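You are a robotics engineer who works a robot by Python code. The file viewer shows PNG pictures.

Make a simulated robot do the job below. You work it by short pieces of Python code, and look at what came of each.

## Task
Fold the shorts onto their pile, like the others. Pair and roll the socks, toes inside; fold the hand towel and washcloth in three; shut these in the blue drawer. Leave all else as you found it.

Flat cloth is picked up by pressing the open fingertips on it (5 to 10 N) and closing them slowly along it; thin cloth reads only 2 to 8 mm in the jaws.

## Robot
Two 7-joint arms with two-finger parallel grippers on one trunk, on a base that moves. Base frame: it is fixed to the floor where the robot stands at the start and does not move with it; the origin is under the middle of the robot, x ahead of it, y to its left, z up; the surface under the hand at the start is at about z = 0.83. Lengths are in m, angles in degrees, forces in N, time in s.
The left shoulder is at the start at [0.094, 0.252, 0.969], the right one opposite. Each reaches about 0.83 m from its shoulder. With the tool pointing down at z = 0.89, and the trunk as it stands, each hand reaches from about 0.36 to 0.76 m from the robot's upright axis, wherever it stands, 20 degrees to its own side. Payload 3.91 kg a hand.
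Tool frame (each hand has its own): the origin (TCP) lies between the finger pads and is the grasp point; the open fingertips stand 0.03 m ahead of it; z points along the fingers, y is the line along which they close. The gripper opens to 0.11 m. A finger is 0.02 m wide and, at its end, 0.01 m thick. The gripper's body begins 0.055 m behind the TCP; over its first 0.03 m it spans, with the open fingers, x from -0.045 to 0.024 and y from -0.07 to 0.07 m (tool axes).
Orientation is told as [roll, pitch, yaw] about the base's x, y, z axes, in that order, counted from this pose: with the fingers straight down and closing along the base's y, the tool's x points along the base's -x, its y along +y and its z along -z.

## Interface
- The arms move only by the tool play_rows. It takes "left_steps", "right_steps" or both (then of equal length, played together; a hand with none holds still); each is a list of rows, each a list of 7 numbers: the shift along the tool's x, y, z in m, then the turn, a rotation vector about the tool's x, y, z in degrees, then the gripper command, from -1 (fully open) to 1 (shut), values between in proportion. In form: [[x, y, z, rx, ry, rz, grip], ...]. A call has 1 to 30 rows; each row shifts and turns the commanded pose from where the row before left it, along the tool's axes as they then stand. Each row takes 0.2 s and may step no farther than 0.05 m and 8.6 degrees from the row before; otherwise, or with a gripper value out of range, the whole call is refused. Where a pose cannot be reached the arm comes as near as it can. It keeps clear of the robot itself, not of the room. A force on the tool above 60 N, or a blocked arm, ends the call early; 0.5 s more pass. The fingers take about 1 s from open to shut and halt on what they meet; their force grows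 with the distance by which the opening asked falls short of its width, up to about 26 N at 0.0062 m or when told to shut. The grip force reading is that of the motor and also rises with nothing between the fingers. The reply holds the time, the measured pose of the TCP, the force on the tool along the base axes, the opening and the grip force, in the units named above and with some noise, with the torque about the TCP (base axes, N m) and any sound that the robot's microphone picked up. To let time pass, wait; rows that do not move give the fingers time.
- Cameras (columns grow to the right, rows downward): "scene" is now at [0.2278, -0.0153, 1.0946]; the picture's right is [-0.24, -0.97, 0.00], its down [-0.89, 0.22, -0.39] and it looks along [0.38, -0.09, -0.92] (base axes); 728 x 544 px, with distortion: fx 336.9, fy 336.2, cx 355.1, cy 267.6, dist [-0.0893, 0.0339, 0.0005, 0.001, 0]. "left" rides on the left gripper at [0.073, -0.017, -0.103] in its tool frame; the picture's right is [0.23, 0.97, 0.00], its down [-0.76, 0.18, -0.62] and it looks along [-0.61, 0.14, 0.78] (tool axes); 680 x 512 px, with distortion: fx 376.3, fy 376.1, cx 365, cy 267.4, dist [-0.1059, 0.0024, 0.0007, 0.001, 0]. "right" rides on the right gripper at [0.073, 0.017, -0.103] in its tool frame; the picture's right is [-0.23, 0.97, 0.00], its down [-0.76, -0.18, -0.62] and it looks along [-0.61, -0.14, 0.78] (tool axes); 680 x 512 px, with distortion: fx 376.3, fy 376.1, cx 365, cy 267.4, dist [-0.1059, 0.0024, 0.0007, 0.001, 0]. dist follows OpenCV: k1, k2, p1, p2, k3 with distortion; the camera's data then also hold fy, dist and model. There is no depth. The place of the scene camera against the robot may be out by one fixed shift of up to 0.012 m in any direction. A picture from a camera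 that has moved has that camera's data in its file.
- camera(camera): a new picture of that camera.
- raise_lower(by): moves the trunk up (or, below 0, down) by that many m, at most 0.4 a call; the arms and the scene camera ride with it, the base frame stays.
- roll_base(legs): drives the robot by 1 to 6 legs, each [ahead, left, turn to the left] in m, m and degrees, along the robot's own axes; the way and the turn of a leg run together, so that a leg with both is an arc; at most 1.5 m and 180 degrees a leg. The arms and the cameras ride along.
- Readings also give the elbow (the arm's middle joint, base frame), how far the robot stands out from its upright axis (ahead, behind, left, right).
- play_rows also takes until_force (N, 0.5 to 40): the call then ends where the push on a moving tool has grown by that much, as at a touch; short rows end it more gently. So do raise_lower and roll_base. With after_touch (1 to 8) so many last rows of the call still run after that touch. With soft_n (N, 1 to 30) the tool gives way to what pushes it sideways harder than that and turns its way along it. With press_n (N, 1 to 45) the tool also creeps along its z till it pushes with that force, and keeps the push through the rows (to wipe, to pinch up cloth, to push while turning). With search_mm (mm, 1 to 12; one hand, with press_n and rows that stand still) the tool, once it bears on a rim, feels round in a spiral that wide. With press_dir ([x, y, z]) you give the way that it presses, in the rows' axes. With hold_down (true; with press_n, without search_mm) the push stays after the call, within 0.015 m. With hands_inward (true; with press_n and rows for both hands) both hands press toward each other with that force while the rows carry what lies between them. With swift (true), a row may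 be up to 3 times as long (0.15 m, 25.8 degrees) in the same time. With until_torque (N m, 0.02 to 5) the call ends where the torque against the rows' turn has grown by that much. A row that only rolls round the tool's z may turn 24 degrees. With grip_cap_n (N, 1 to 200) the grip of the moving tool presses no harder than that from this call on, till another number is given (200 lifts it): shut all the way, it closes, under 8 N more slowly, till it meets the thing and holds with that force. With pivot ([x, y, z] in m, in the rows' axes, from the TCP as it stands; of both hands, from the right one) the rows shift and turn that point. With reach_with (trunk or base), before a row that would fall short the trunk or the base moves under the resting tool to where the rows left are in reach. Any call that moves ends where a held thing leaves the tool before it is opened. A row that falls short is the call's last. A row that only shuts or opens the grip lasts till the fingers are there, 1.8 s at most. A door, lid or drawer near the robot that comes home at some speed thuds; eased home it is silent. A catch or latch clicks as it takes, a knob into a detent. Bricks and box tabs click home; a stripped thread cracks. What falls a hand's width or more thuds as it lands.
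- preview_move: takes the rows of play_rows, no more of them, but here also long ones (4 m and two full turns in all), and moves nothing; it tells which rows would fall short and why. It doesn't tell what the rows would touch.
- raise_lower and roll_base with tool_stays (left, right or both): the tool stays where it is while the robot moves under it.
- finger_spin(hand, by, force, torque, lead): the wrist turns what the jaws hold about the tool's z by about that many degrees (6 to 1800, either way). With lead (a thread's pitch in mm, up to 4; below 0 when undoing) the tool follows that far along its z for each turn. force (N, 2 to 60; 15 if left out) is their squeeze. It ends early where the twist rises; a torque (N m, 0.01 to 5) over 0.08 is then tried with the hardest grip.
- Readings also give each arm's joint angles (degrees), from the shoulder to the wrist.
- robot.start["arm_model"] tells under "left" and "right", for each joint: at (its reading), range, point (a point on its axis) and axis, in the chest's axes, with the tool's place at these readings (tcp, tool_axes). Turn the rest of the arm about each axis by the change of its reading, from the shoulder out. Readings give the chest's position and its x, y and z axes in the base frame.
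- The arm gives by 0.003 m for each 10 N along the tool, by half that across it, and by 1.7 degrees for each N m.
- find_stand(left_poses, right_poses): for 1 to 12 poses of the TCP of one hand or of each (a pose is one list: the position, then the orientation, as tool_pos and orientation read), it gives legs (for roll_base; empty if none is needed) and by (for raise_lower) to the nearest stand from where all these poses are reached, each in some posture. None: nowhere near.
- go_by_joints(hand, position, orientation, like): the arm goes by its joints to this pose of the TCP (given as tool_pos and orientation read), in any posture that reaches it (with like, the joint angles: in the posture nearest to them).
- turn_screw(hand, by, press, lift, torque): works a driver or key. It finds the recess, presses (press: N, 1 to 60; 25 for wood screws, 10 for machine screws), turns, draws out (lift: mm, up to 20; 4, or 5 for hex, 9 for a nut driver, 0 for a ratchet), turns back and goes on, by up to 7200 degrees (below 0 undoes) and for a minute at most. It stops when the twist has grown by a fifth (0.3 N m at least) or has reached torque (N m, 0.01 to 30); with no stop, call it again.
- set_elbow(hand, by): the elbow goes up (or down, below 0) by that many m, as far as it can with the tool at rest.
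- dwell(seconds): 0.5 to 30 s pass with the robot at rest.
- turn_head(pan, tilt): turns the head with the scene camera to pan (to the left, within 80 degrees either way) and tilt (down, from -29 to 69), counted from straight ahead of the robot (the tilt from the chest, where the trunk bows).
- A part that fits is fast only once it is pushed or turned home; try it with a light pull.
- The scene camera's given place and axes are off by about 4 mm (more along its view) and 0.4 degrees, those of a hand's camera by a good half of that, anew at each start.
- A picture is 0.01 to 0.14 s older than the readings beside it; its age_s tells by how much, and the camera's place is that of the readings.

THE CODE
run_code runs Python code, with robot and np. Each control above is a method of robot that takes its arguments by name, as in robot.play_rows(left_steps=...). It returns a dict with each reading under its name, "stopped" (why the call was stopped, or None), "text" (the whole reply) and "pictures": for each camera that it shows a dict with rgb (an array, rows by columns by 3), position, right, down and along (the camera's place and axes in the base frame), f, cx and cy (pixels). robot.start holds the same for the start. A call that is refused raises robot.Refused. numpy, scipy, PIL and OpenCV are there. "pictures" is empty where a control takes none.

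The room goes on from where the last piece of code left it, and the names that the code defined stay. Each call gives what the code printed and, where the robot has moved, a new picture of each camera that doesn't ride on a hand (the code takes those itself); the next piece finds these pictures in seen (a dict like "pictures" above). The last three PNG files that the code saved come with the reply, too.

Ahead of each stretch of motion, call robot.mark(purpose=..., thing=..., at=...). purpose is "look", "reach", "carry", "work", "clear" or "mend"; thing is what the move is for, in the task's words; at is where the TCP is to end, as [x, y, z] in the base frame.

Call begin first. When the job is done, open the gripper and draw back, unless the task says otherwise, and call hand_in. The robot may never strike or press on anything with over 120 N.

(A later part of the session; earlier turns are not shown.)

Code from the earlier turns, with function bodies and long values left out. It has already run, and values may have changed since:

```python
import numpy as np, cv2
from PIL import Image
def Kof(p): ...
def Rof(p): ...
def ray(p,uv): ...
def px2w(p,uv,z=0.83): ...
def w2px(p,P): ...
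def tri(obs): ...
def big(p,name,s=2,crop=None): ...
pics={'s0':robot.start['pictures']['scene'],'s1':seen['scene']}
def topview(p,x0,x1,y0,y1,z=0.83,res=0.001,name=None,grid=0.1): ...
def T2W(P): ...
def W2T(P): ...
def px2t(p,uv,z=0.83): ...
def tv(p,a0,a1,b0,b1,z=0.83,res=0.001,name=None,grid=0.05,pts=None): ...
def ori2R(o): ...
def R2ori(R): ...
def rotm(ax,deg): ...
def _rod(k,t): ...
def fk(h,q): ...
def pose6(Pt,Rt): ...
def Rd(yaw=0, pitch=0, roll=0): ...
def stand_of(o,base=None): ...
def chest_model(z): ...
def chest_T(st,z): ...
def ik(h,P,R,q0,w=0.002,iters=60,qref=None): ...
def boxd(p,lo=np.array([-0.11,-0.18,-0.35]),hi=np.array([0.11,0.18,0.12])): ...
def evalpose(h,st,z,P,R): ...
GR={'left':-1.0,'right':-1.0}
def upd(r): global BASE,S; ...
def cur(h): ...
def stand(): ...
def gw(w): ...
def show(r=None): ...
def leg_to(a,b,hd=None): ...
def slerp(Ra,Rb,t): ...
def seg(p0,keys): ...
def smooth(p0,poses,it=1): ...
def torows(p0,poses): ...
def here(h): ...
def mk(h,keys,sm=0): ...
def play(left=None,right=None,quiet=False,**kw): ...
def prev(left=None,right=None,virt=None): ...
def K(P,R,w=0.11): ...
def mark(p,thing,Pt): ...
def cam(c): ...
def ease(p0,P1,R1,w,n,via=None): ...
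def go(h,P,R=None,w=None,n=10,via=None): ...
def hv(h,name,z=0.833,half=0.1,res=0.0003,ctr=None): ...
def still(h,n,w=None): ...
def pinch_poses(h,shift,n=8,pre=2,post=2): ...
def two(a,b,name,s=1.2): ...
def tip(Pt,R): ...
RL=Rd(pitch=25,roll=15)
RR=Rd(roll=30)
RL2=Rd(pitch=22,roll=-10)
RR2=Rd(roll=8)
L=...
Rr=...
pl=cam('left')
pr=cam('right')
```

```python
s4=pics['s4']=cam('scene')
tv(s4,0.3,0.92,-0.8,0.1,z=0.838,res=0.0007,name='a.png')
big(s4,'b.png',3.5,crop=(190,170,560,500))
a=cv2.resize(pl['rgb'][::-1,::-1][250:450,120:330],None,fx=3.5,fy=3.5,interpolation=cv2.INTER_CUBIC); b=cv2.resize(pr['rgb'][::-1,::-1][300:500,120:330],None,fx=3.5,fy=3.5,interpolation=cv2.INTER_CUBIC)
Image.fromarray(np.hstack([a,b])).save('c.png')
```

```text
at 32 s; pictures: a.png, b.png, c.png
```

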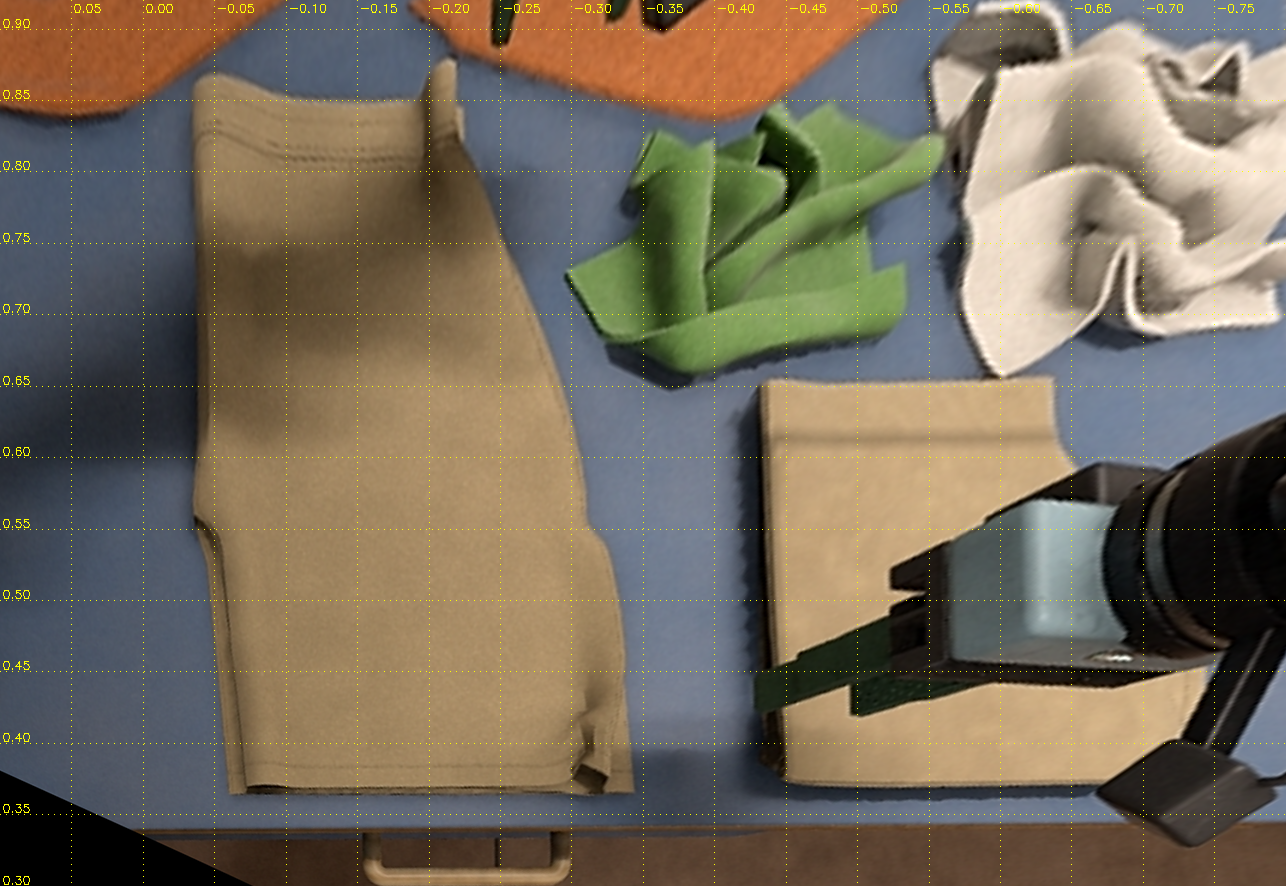

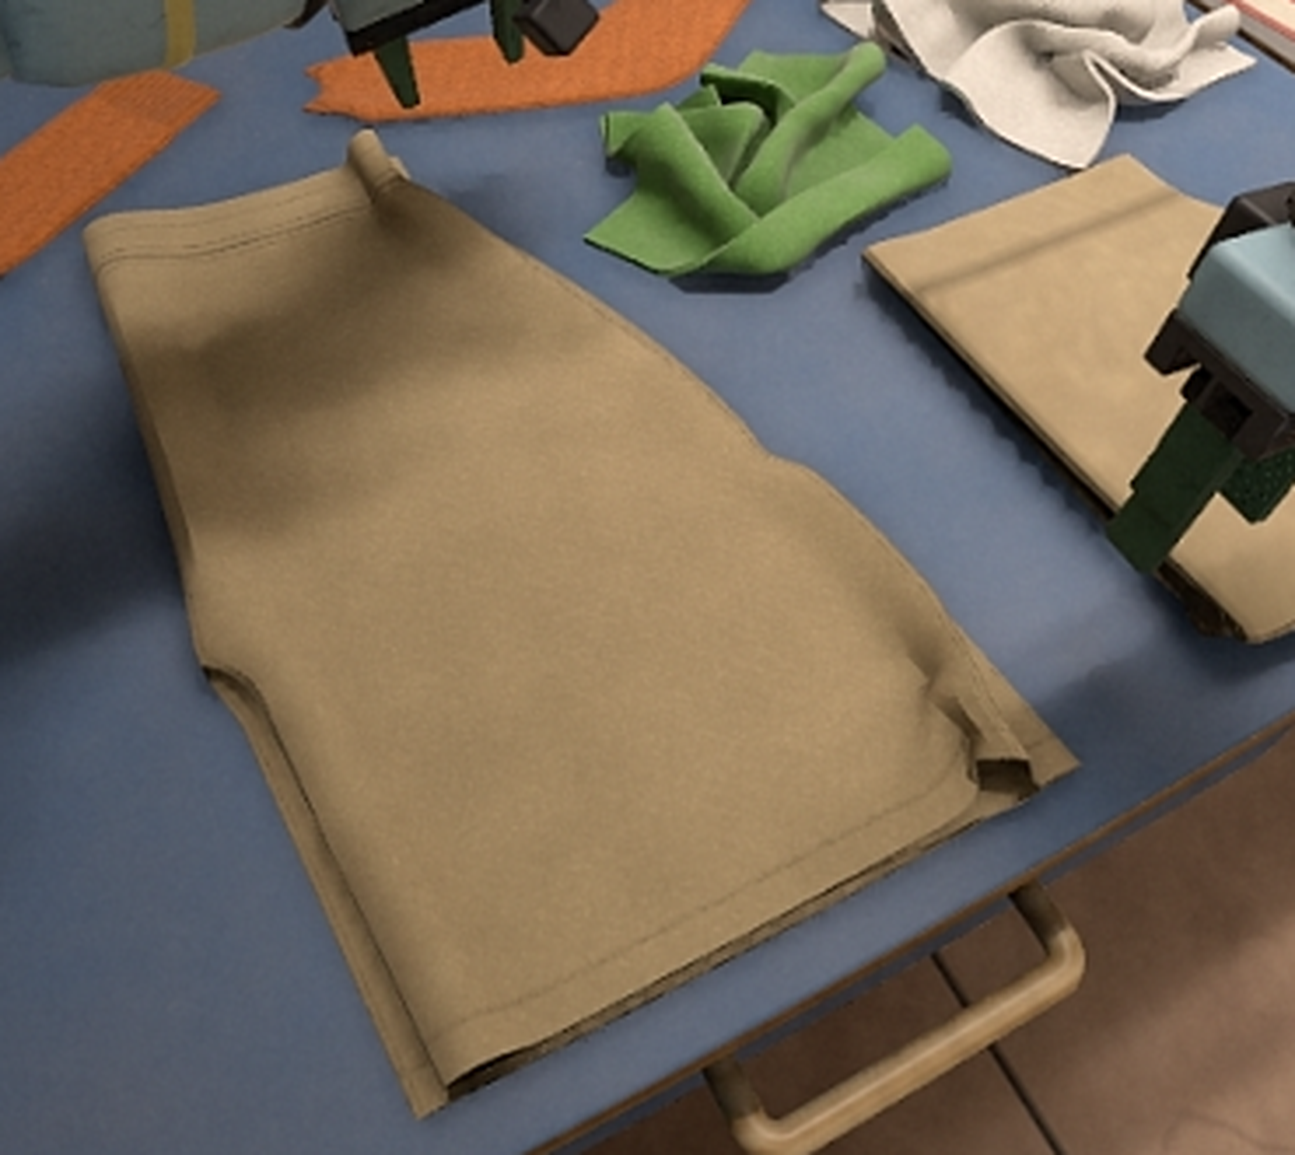

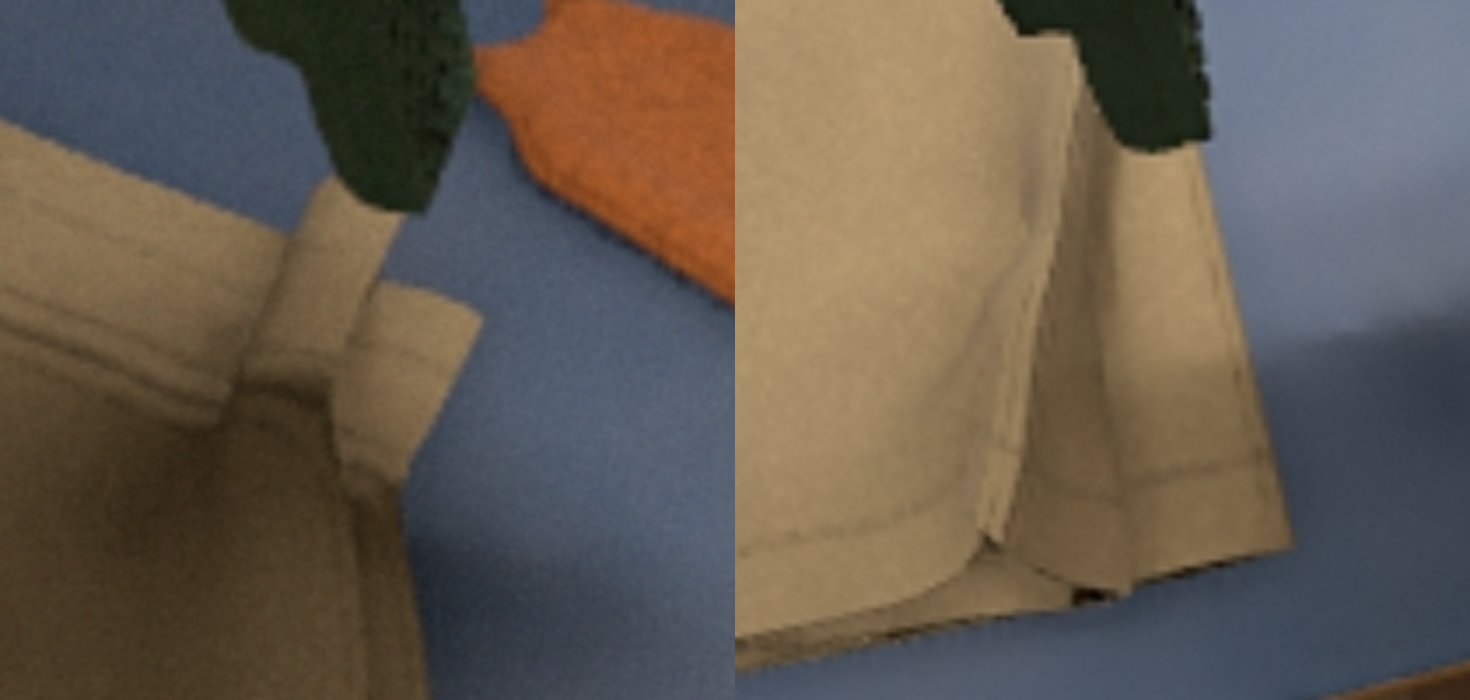

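```python
RgL=Rd(yaw=-90); RgR=Rd(yaw=90)
L=go('left',[0.563,-0.078,0.895],RgL,0.07,15,via=[[0.62,-0.12,0.96]])
Rr=go('right',[0.563,-0.294,0.895],RgR,0.07,15,via=[[0.52,-0.32,0.96]])
print(prev(L,Rr))
for z,p in ((1.10,0),(1.155,20),(1.155,30)):
    print(z,p,prev([K([0.563,-0.078,0.895],RgL),K([0.563,-0.078,1.0],Rd(yaw=-90,pitch=p/2)),K([0.563,-0.078,z],Rd(yaw=-90,pitch=p))],[K([0.563,-0.294,0.895],RgR),K([0.563,-0.294,1.0],Rd(yaw=90,pitch=p/2)),K([0.563,-0.294,z],Rd(yaw=90,pitch=p))]))
for a in (0.0,-0.05):
    ks=[(0.62,1.15,30),(0.55,1.06,35),(0.45,0.96,45),(0.375,0.885,55),(0.33,0.90,55)]
    print(a,prev([K([x,-0.472,z],Rd(yaw=-90,pitch=p)) for x,z,p in ks],[K([x,-0.688,z],Rd(yaw=90,pitch=p)) for x,z,p in ks],virt=(a,-0.58,0)))
```

```text
every row is in reach
1.1 0 every row is in reach
1.155 20 every row is in reach
1.155 30 every row is in reach
0.0 left hand would fall short: row 5 (row 5: joint 4 at its end (1 is at the shoulder); short by 0.049 m and 0.0 degrees; the last pose is in reach with the trunk moved by 0.05 m; with reach_with the robot looks for a place from which the rows are in reach)
right hand would fall short: row 4, 5 (row 4: joint 4 at its end (1 is at the shoulder); short by 0.012 m and 1.0 degrees; the last pose is in reach with the trunk moved by 0.05 m; with reach_with the robot looks for a place from which the rows are in reach)
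-0.05 left hand would fall short: row 5 (row 5: joint 4 at its end (1 is at the shoulder); short by 0.008 m and 0.0 degrees; the last pose is in reach with the trunk moved by 0.05 m; with reach_with the robot looks for a place from which the rows are in reach)
right hand would fall short: row 5 (row 5: joint 4 at its end (1 is at the shoulder); short by 0.009 m and 0.0 degrees; the last pose is in reach with the trunk moved by 0.05 m; with reach_with the robot looks for a place from which the rows are in reach)
at 32 s; pictures: scene
```

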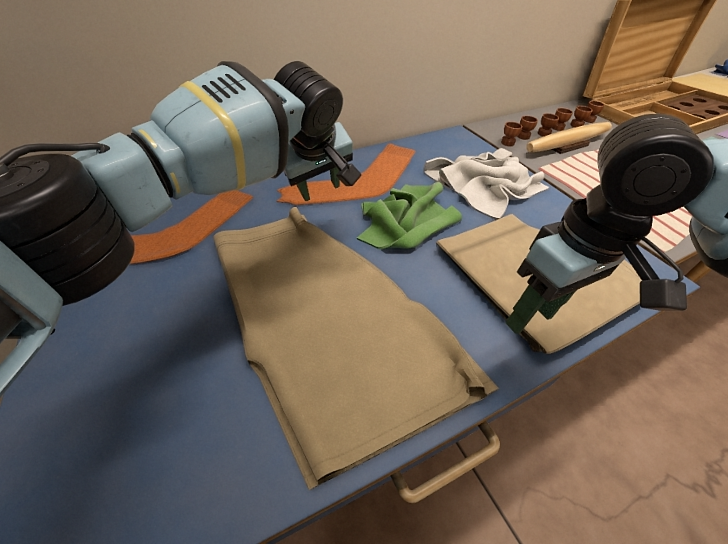

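```python
mark('reach','shorts',[0.563,-0.078,0.865])
play(L,Rr)
pl=hv('left','a.png',z=0.837); pr=hv('right','b.png',z=0.835)
```

```text
L P [ 0.5625 -0.0783  0.8954] z [ 0.  0. -1.] y [ 1. -0.  0.] F [-0.3  0.3  0. ] gap 0.0683 gf 0.1 q [112  34 -93 111  84 -86  12] elb [0.6  0.23 1.11]
R P [ 0.5633 -0.2925  0.895 ] z [-0.  0. -1.] y [-1. -0.  0.] F [-0.1 -0.2  0.2] gap 0.0697 gf 0.0 q [110  20 -89  85  84 -88 -50] elb [ 0.31 -0.47  1.1 ]
t 35.2 stand [  0.103   0.001 -25.   ] chest z 1.1434 ["left joints allow a turn about the tool's z of: [180.0, -160.0]", "right joints allow a turn about the tool's z of: [220.0, -120.0]"]
at 35 s; pictures: scene, a.png, b.png
```

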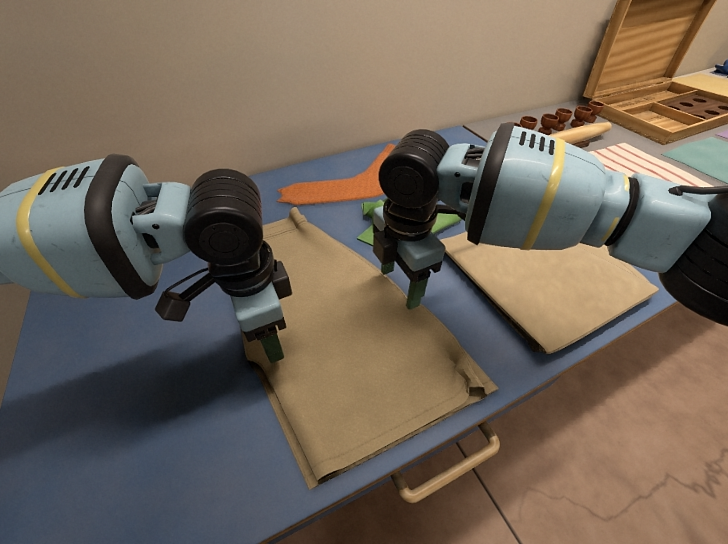

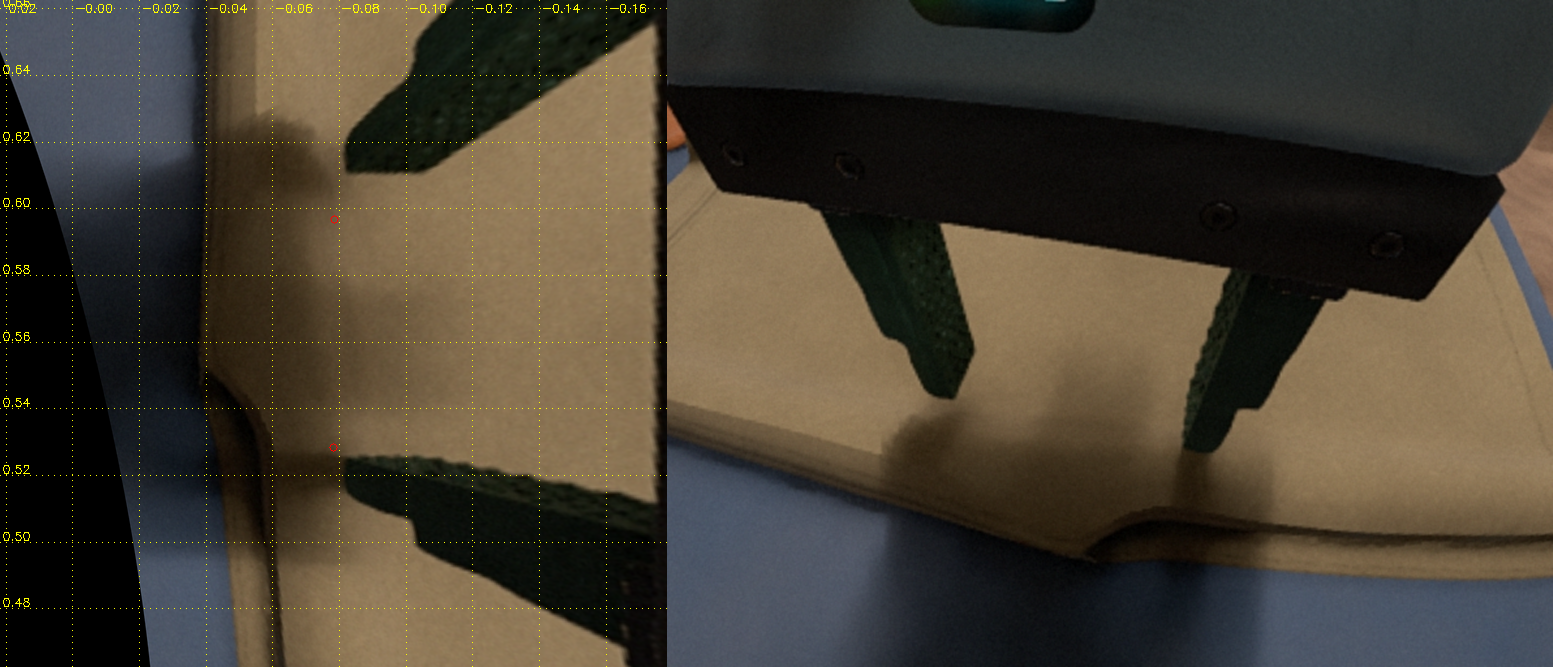

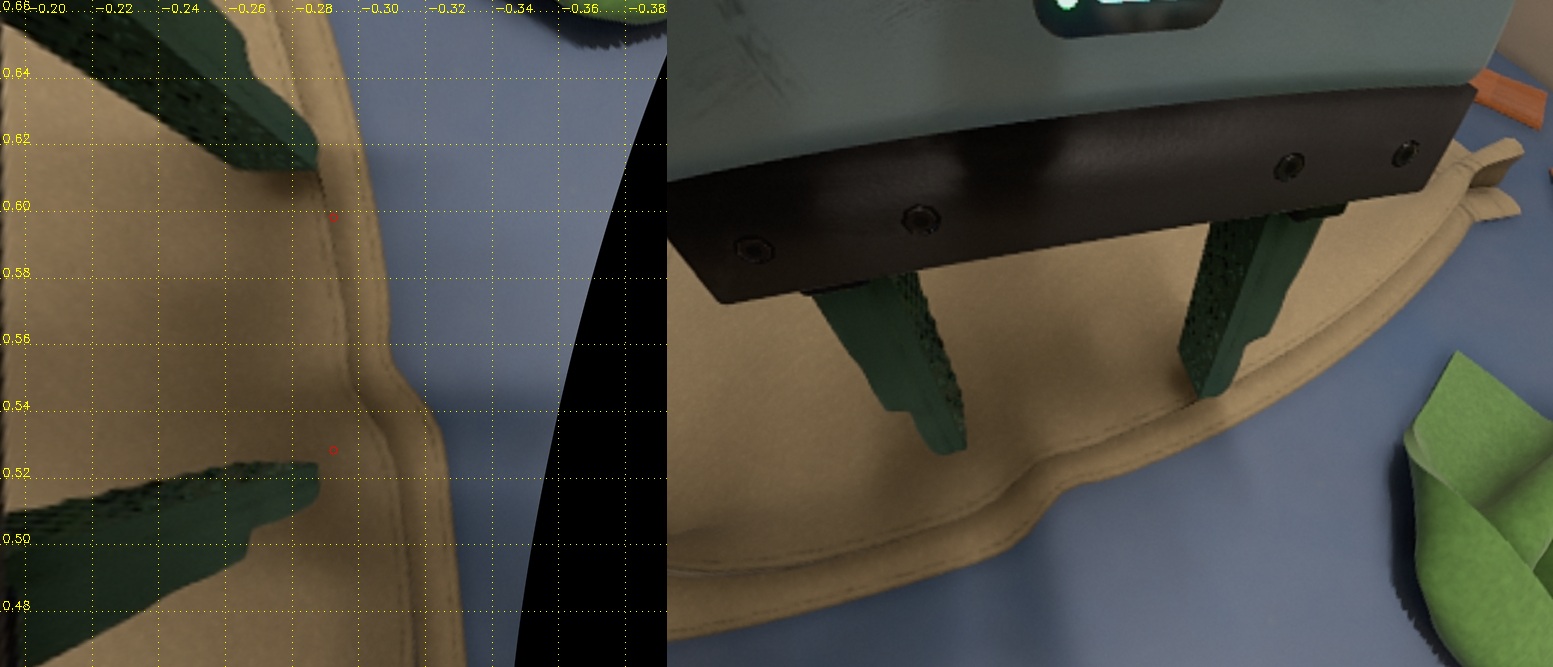

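```python
play(go('left',[0.563,-0.073,0.871],RgL,0.07,3),go('right',[0.563,-0.287,0.873],Rd(yaw=95),0.07,3),quiet=True)
r=play(pinch_poses('left',[0,0,0],n=10,pre=7),pinch_poses('right',[0,0,0],n=10,pre=7),press_n=9)
pl=cam('left'); pr=cam('right'); two(pl,pr,'a.png')
```

```text
STOPPED: stopped in row 15 (right hand): the held thing left the tool; the commanded pose is now the measured one
L P [ 0.5635 -0.074   0.8639] z [ 0.  0. -1.] y [1. 0. 0.] F [-0.2  0.1  3.3] gap 0.0129 gf 3.9 q [109  35 -94 111  80 -84  12] elb [0.6  0.23 1.09]
R P [ 0.5633 -0.2868  0.8684] z [ 0.  0. -1.] y [-1.   -0.09 -0.01] F [-0.8 -0.3  3.1] gap 0.0122 gf 3.8 q [108  19 -90  84  82 -86 -55] elb [ 0.31 -0.46  1.08]
t 40.4 stand [  0.103   0.001 -25.   ] chest z 1.1431 ["left joints allow a turn about the tool's z of: [180.0, -160.0]", "right joints allow a turn about the tool's z of: [230.0, -110.0]", 'stopped in row 15 (right hand): the held thing left the tool; the commanded pose is now the measured one']
at 40 s; pictures: scene, a.png
```

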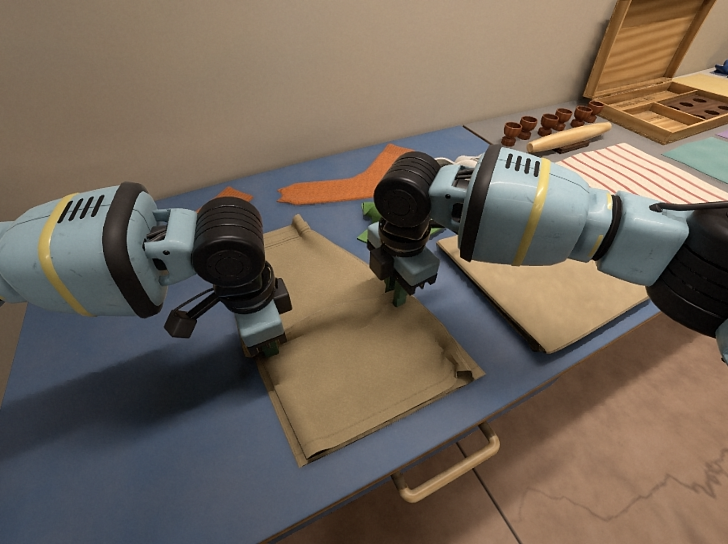

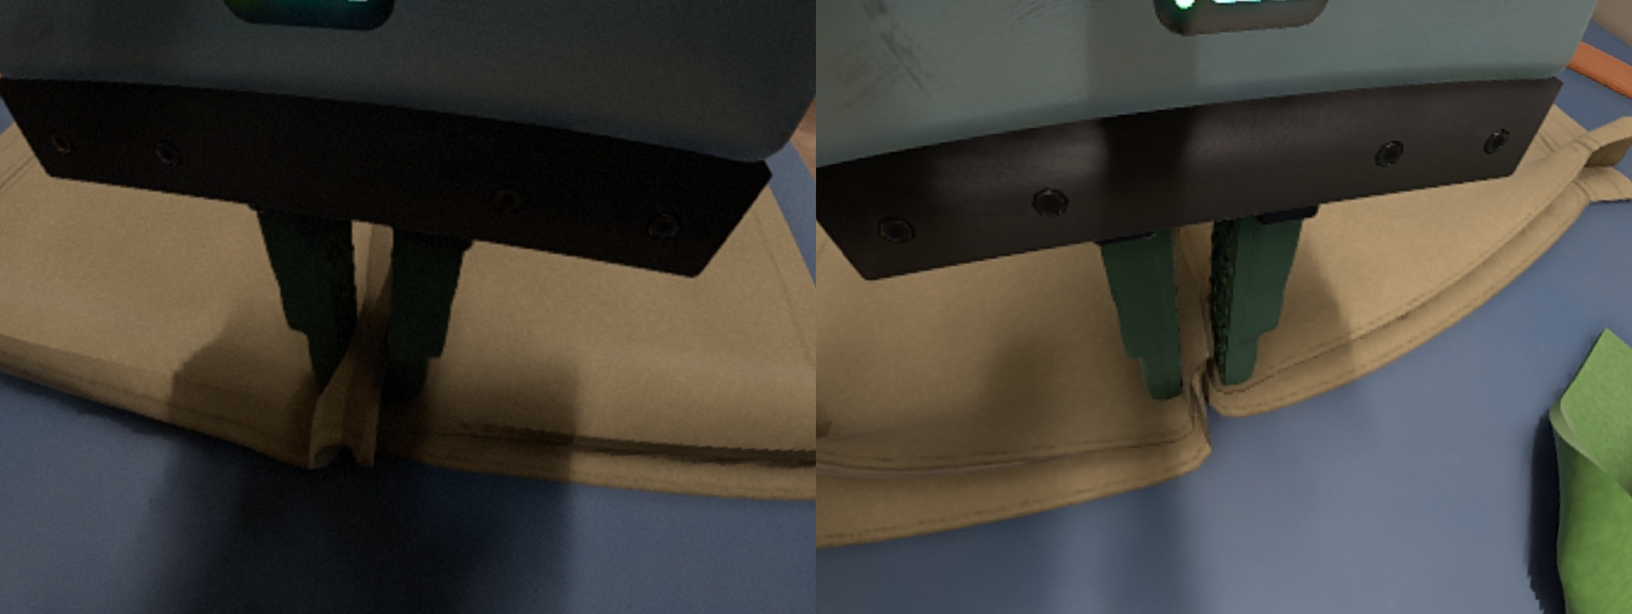

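```python
GR['left']=gw(0.012); GR['right']=gw(0.012)
r=play(mk('left',[(None,None,0,2),(None,None,0,2)]),mk('right',[(None,None,0,2),(None,None,0,2)]),press_n=6)
pl=cam('left'); pr=cam('right'); two(pl,pr,'a.png')
```

```text
L P [ 0.5637 -0.0743  0.864 ] z [ 0.01  0.   -1.  ] y [1.   0.   0.01] F [0.4 0.7 6. ] gap 0.0095 gf 19.3 q [109  35 -94 111  80 -84  12] elb [0.6  0.23 1.09]
R P [ 0.5635 -0.2865  0.8681] z [ 0.01  0.   -1.  ] y [-1.   -0.09 -0.01] F [-0.8 -1.2  6.1] gap 0.0075 gf 13.0 q [108  19 -90  84  82 -86 -55] elb [ 0.31 -0.46  1.08]
t 46.5 stand [  0.103   0.001 -25.   ] chest z 1.1433 ["left joints allow a turn about the tool's z of: [180.0, -160.0]", "right joints allow a turn about the tool's z of: [230.0, -110.0]"]
at 47 s; pictures: scene, a.png
```

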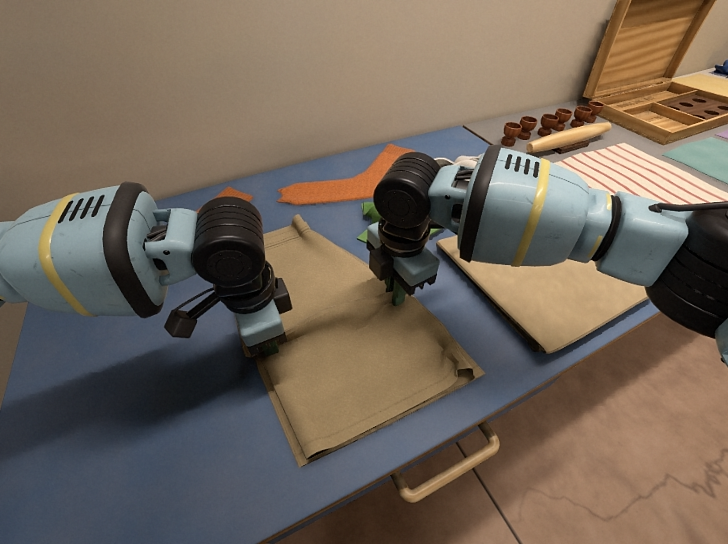

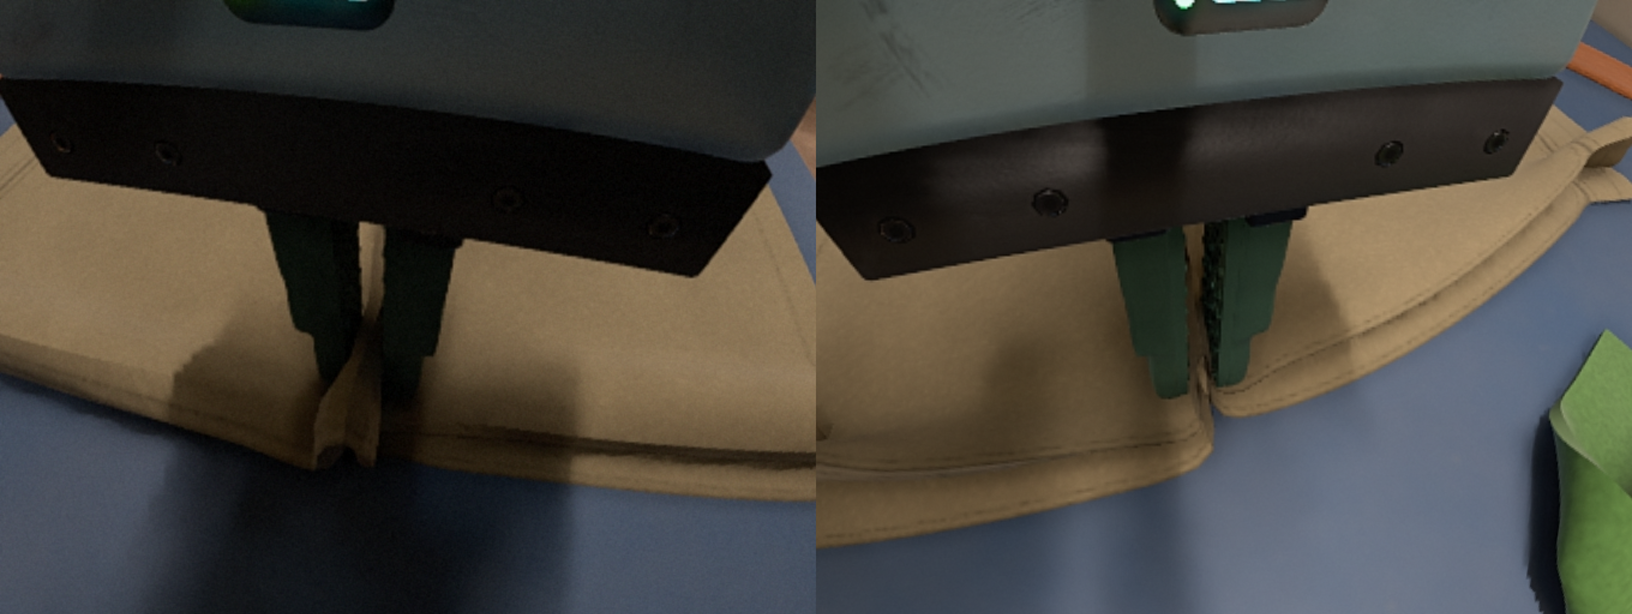

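```python
mark('carry','shorts',[0.375,-0.472,0.885])
play(go('left',[0.563,-0.073,0.97],Rd(yaw=-90,pitch=5),0,7),go('right',[0.563,-0.288,0.972],Rd(yaw=92,pitch=5),0,7))
pl=cam('left'); pr=cam('right'); two(pl,pr,'a.png')
```

```text
L P [ 0.5631 -0.0734  0.9672] z [ 0.08  0.   -1.  ] y [ 1.   -0.    0.08] F [-0.3 -0.5 -0.9] gap 0.0085 gf 16.5 q [119  35 -88 115  88 -93  15] elb [0.6  0.23 1.15]
R P [ 0.5637 -0.2886  0.969 ] z [ 0.08  0.   -1.  ] y [-1.   -0.04 -0.08] F [-0.3  0.6 -0.8] gap 0.0075 gf 12.5 q [116  22 -85  90  86 -92 -50] elb [ 0.3  -0.47  1.13]
t 48.3 stand [  0.103   0.001 -25.   ] chest z 1.1432 ["left joints allow a turn about the tool's z of: [180.0, -150.0]", "right joints allow a turn about the tool's z of: [220.0, -120.0]"]
at 49 s; pictures: scene, a.png
```

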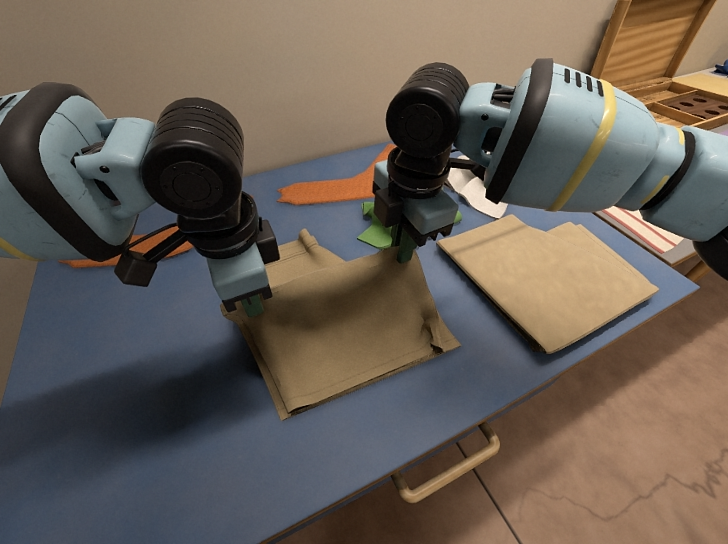

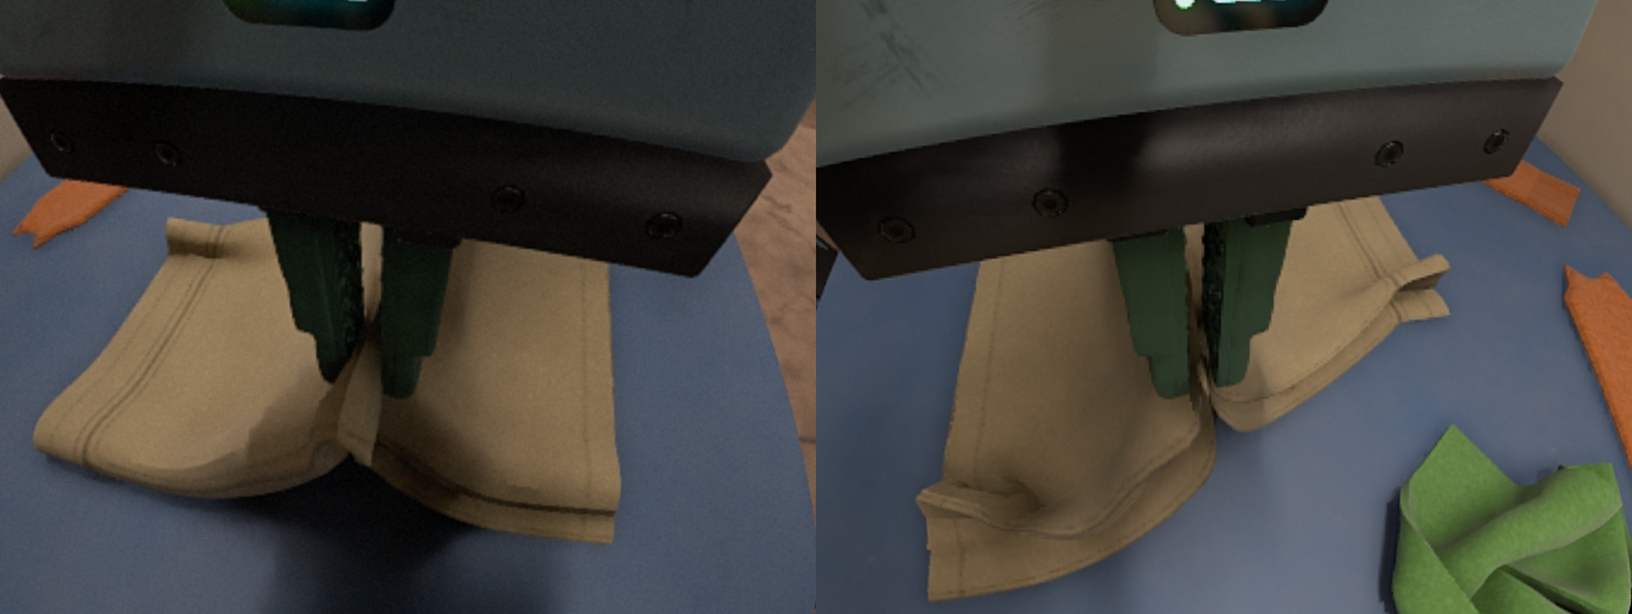

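```python
L=go('left',[0.563,-0.073,1.165],Rd(yaw=-90,pitch=15),0,10); Rr=go('right',[0.563,-0.289,1.165],Rd(yaw=90,pitch=15),0,10)
print(prev(L,Rr))
r=play(L,Rr)
if not r['stopped']:
    big(cam('scene'),'b.png',1.5)
    r=upd(robot.roll_base(legs=[leg_to(-0.05,-0.58,0)])); show()
pl=cam('left'); pr=cam('right'); two(pl,pr,'a.png')
```

```text
every row is in reach
L P [ 0.5623 -0.0721  1.1642] z [ 0.26 -0.   -0.97] y [ 0.97 -0.    0.26] F [-0.3 -1.4 -1.4] gap 0.0085 gf 16.3 q [ 145   31  -85  108  104 -104   12] elb [0.57 0.22 1.28]
R P [ 0.5631 -0.2892  1.1652] z [ 0.26  0.   -0.97] y [-0.97  0.   -0.26] F [ 0.2  1.7 -0.6] gap 0.0071 gf 11.7 q [ 132   21  -74   86   93 -101  -48] elb [ 0.29 -0.47  1.23]
t 51.1 stand [  0.103   0.001 -25.   ] chest z 1.1435 ["left joints allow a turn about the tool's z of: [180.0, -160.0]", "right joints allow a turn about the tool's z of: [220.0, -120.0]"]
L P [ 0.3984 -0.4432  1.164 ] z [ 0.24  0.11 -0.96] y [0.87 0.41 0.26] F [ 0.2 -1.2 -1.2] gap 0.0085 gf 16.7 q [ 145   31  -85  108  104 -104   13] elb [ 0.28 -0.17  1.28]
R P [ 0.4916 -0.6396  1.1644] z [ 0.23  0.11 -0.97] y [-0.87 -0.41 -0.26] F [-0.4  1.2 -1.1] gap 0.0071 gf 12.1 q [ 132   21  -74   86   93 -101  -48] elb [ 0.32 -0.92  1.23]
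t 58.1 stand [-0.048 -0.572  0.   ] chest z 1.1434 []
at 59 s; pictures: scene, b.png, a.png
```

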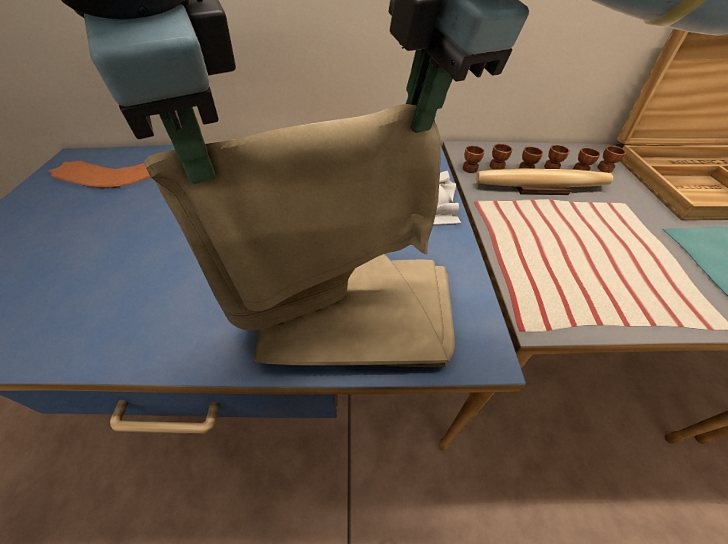

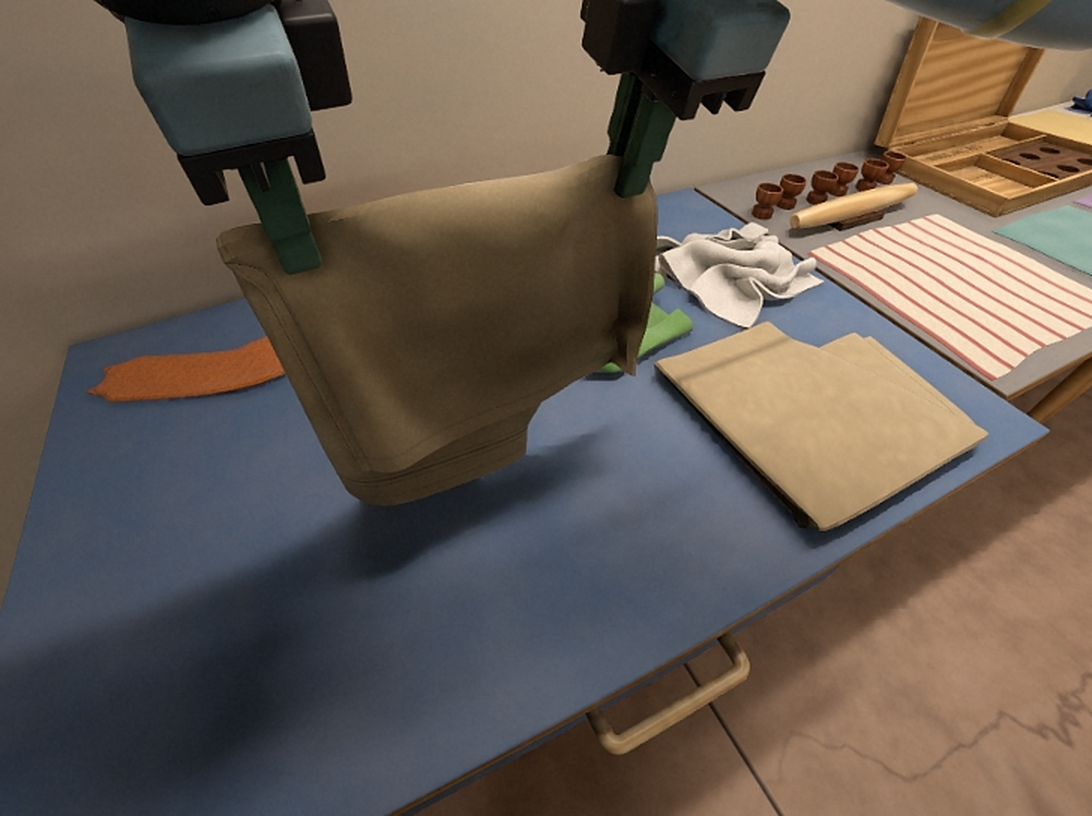

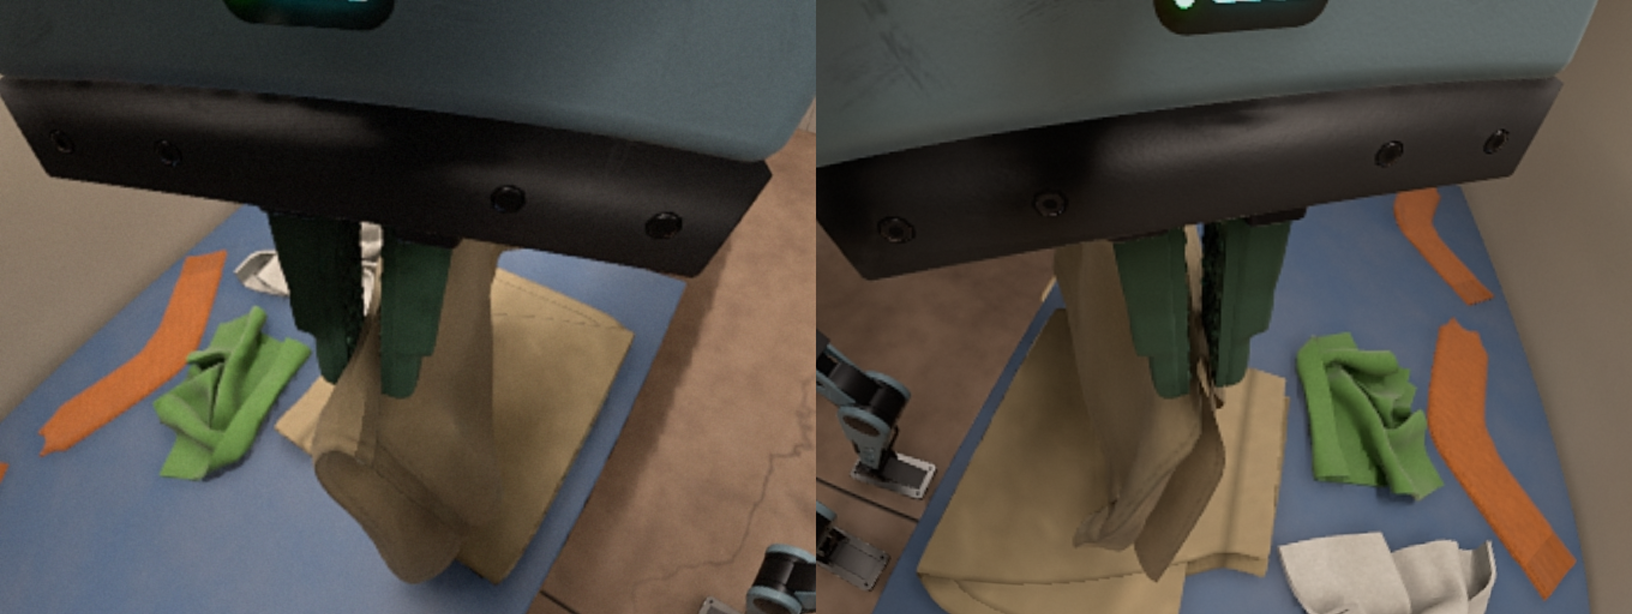

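```python
s5=pics['s5']=cam('scene')
big(s5,'a.png',3.2,crop=(130,90,540,400))
tv(pr,0.3,0.95,-0.85,-0.25,z=0.858,res=0.0007,name='b.png')
print('pile FL,FR',px2t(s5,[(256,361),(447,362)],0.858))
def drape(b,yaw):
    ks=[]
    pts=[(0.635,1.118,28),(0.605,1.075,30),(0.53,1.0,36),(0.45,0.925,45),(0.40,0.885,52)]
    return [(tip([a,b,z],Rd(yaw=yaw,pitch=p)),Rd(yaw=yaw,pitch=p)) for a,z,p in pts]
dl,dr=drape(-0.464,-90),drape(-0.681,90)
print(prev([K(*k,0) for k in dl],[K(*k,0) for k in dr]))
```

```text
pile FL,FR [[ 0.3694 -0.4308  0.858 ]
 [ 0.3684 -0.7007  0.858 ]]
every row is in reach
at 59 s; pictures: scene, a.png, b.png
```

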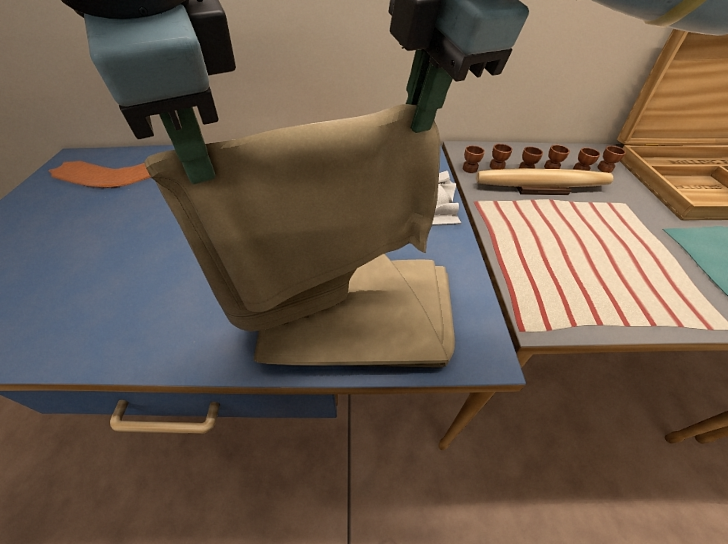

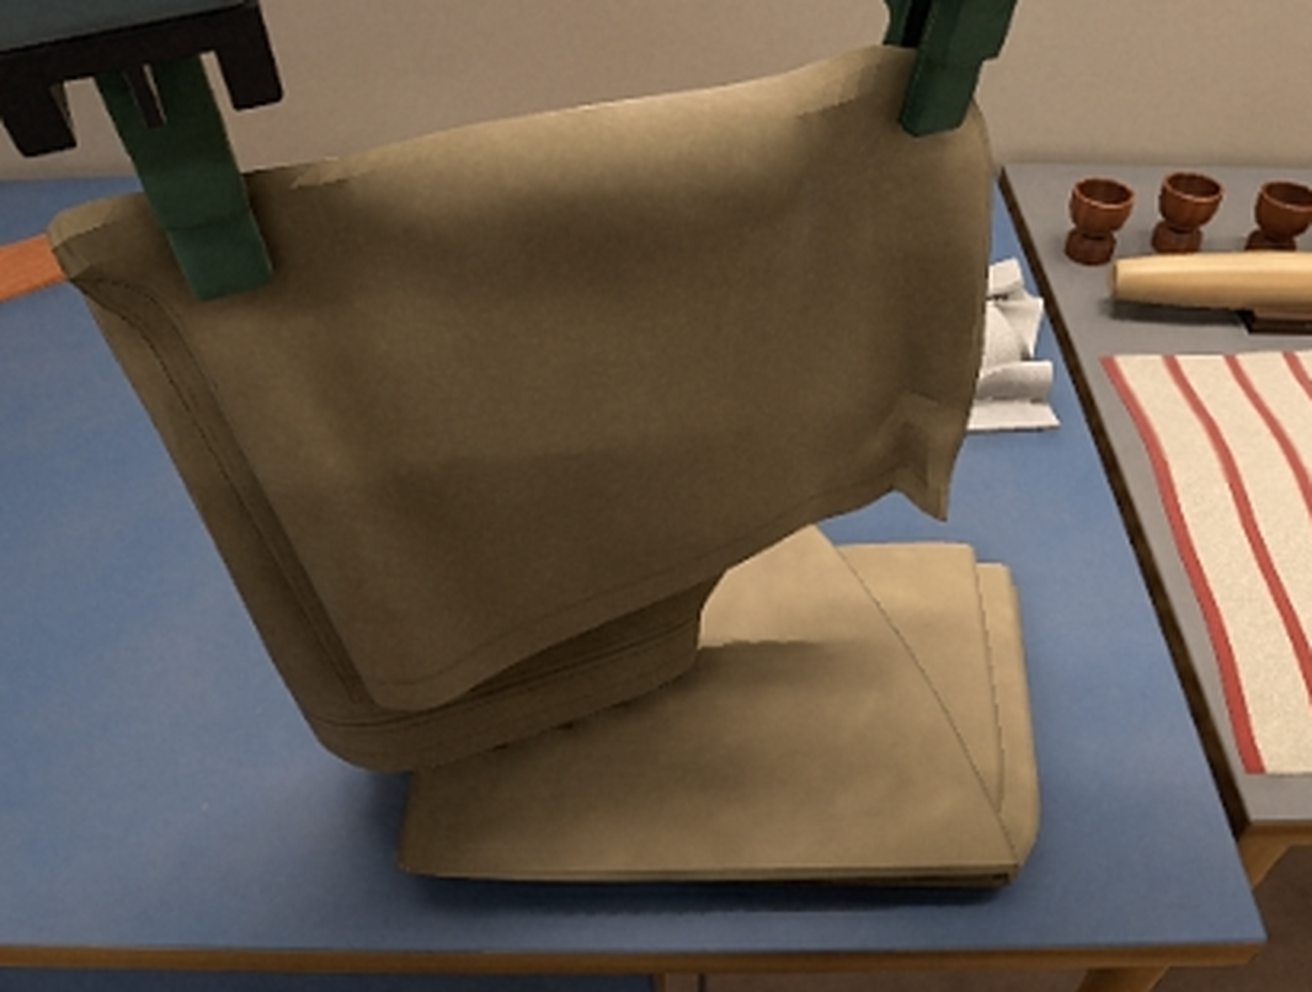

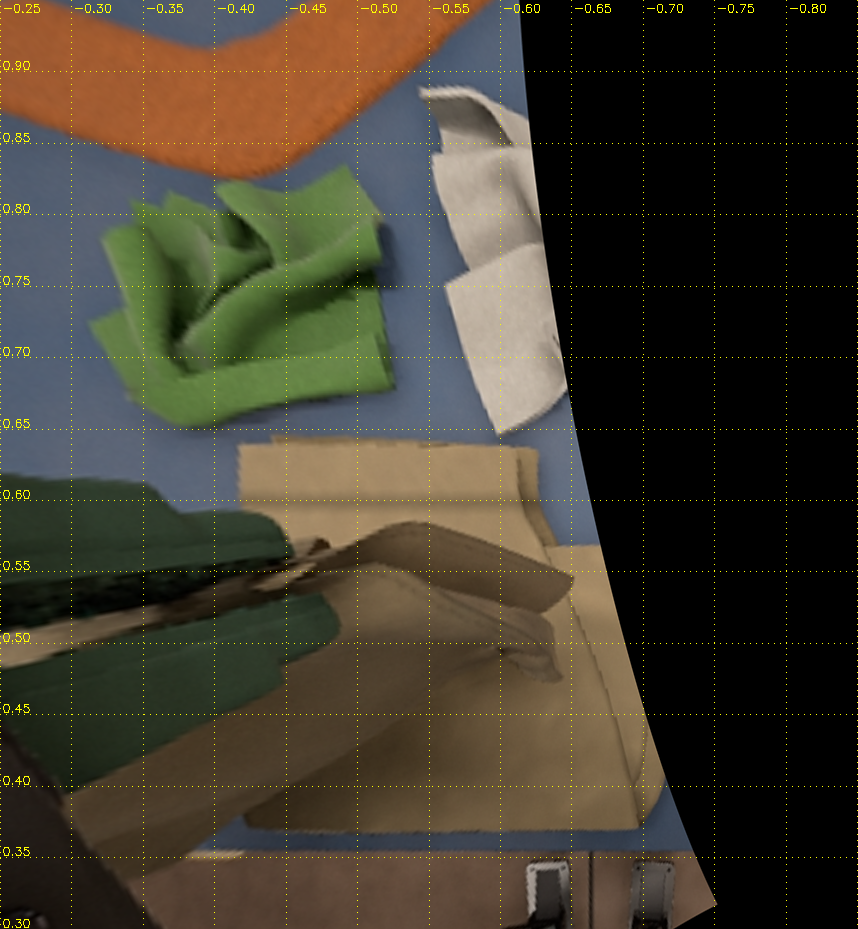

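```python
def dk(b,yaw,pts): return [(tip([a,b,z],Rd(yaw=yaw,pitch=p)),Rd(yaw=yaw,pitch=p),0,n) for a,z,p,n in pts]
def cont(poses,keys,sm=1):
    p0=poses[-1]; po=seg(p0,keys); return poses+(smooth(p0,po,sm) if sm else po)
LR=[]
for h,b,yaw in (('left',-0.465,-90),('right',-0.682,90)):
    Rq=Rd(yaw=yaw,pitch=28)
    po=go(h,tip([0.638,b,1.128],Rq),Rq,0,14)
    po=cont(po,dk(b,yaw,[(0.636,1.10,28,3),(0.612,1.066,29,3),(0.582,1.032,31,3)]))
    LR.append(po)
print(prev(*LR))
play(*LR)
pl=cam('left'); pr=cam('right'); two(pl,pr,'a.png')
```

```text
every row is in reach
L P [ 0.5664 -0.4655  1.0577] z [ 0.51 -0.   -0.86] y [ 0.86 -0.    0.51] F [-0.5 -2.1 -0.8] gap 0.0082 gf 15.8 q [130  27 -94  93  73 -80 -22] elb [ 0.32 -0.2   1.2 ]
R P [ 0.5669 -0.6823  1.0576] z [ 0.52  0.01 -0.86] y [-0.86  0.   -0.52] F [-0.4  1.6 -0.3] gap 0.0071 gf 11.7 q [123  28 -84  94  68 -85 -24] elb [ 0.32 -0.95  1.17]
t 64.3 stand [-0.048 -0.572  0.   ] chest z 1.1443 ["left joints allow a turn about the tool's z of: [150.0, -200.0]", "right joints allow a turn about the tool's z of: [220.0, -150.0]"]
at 65 s; pictures: scene, a.png
```

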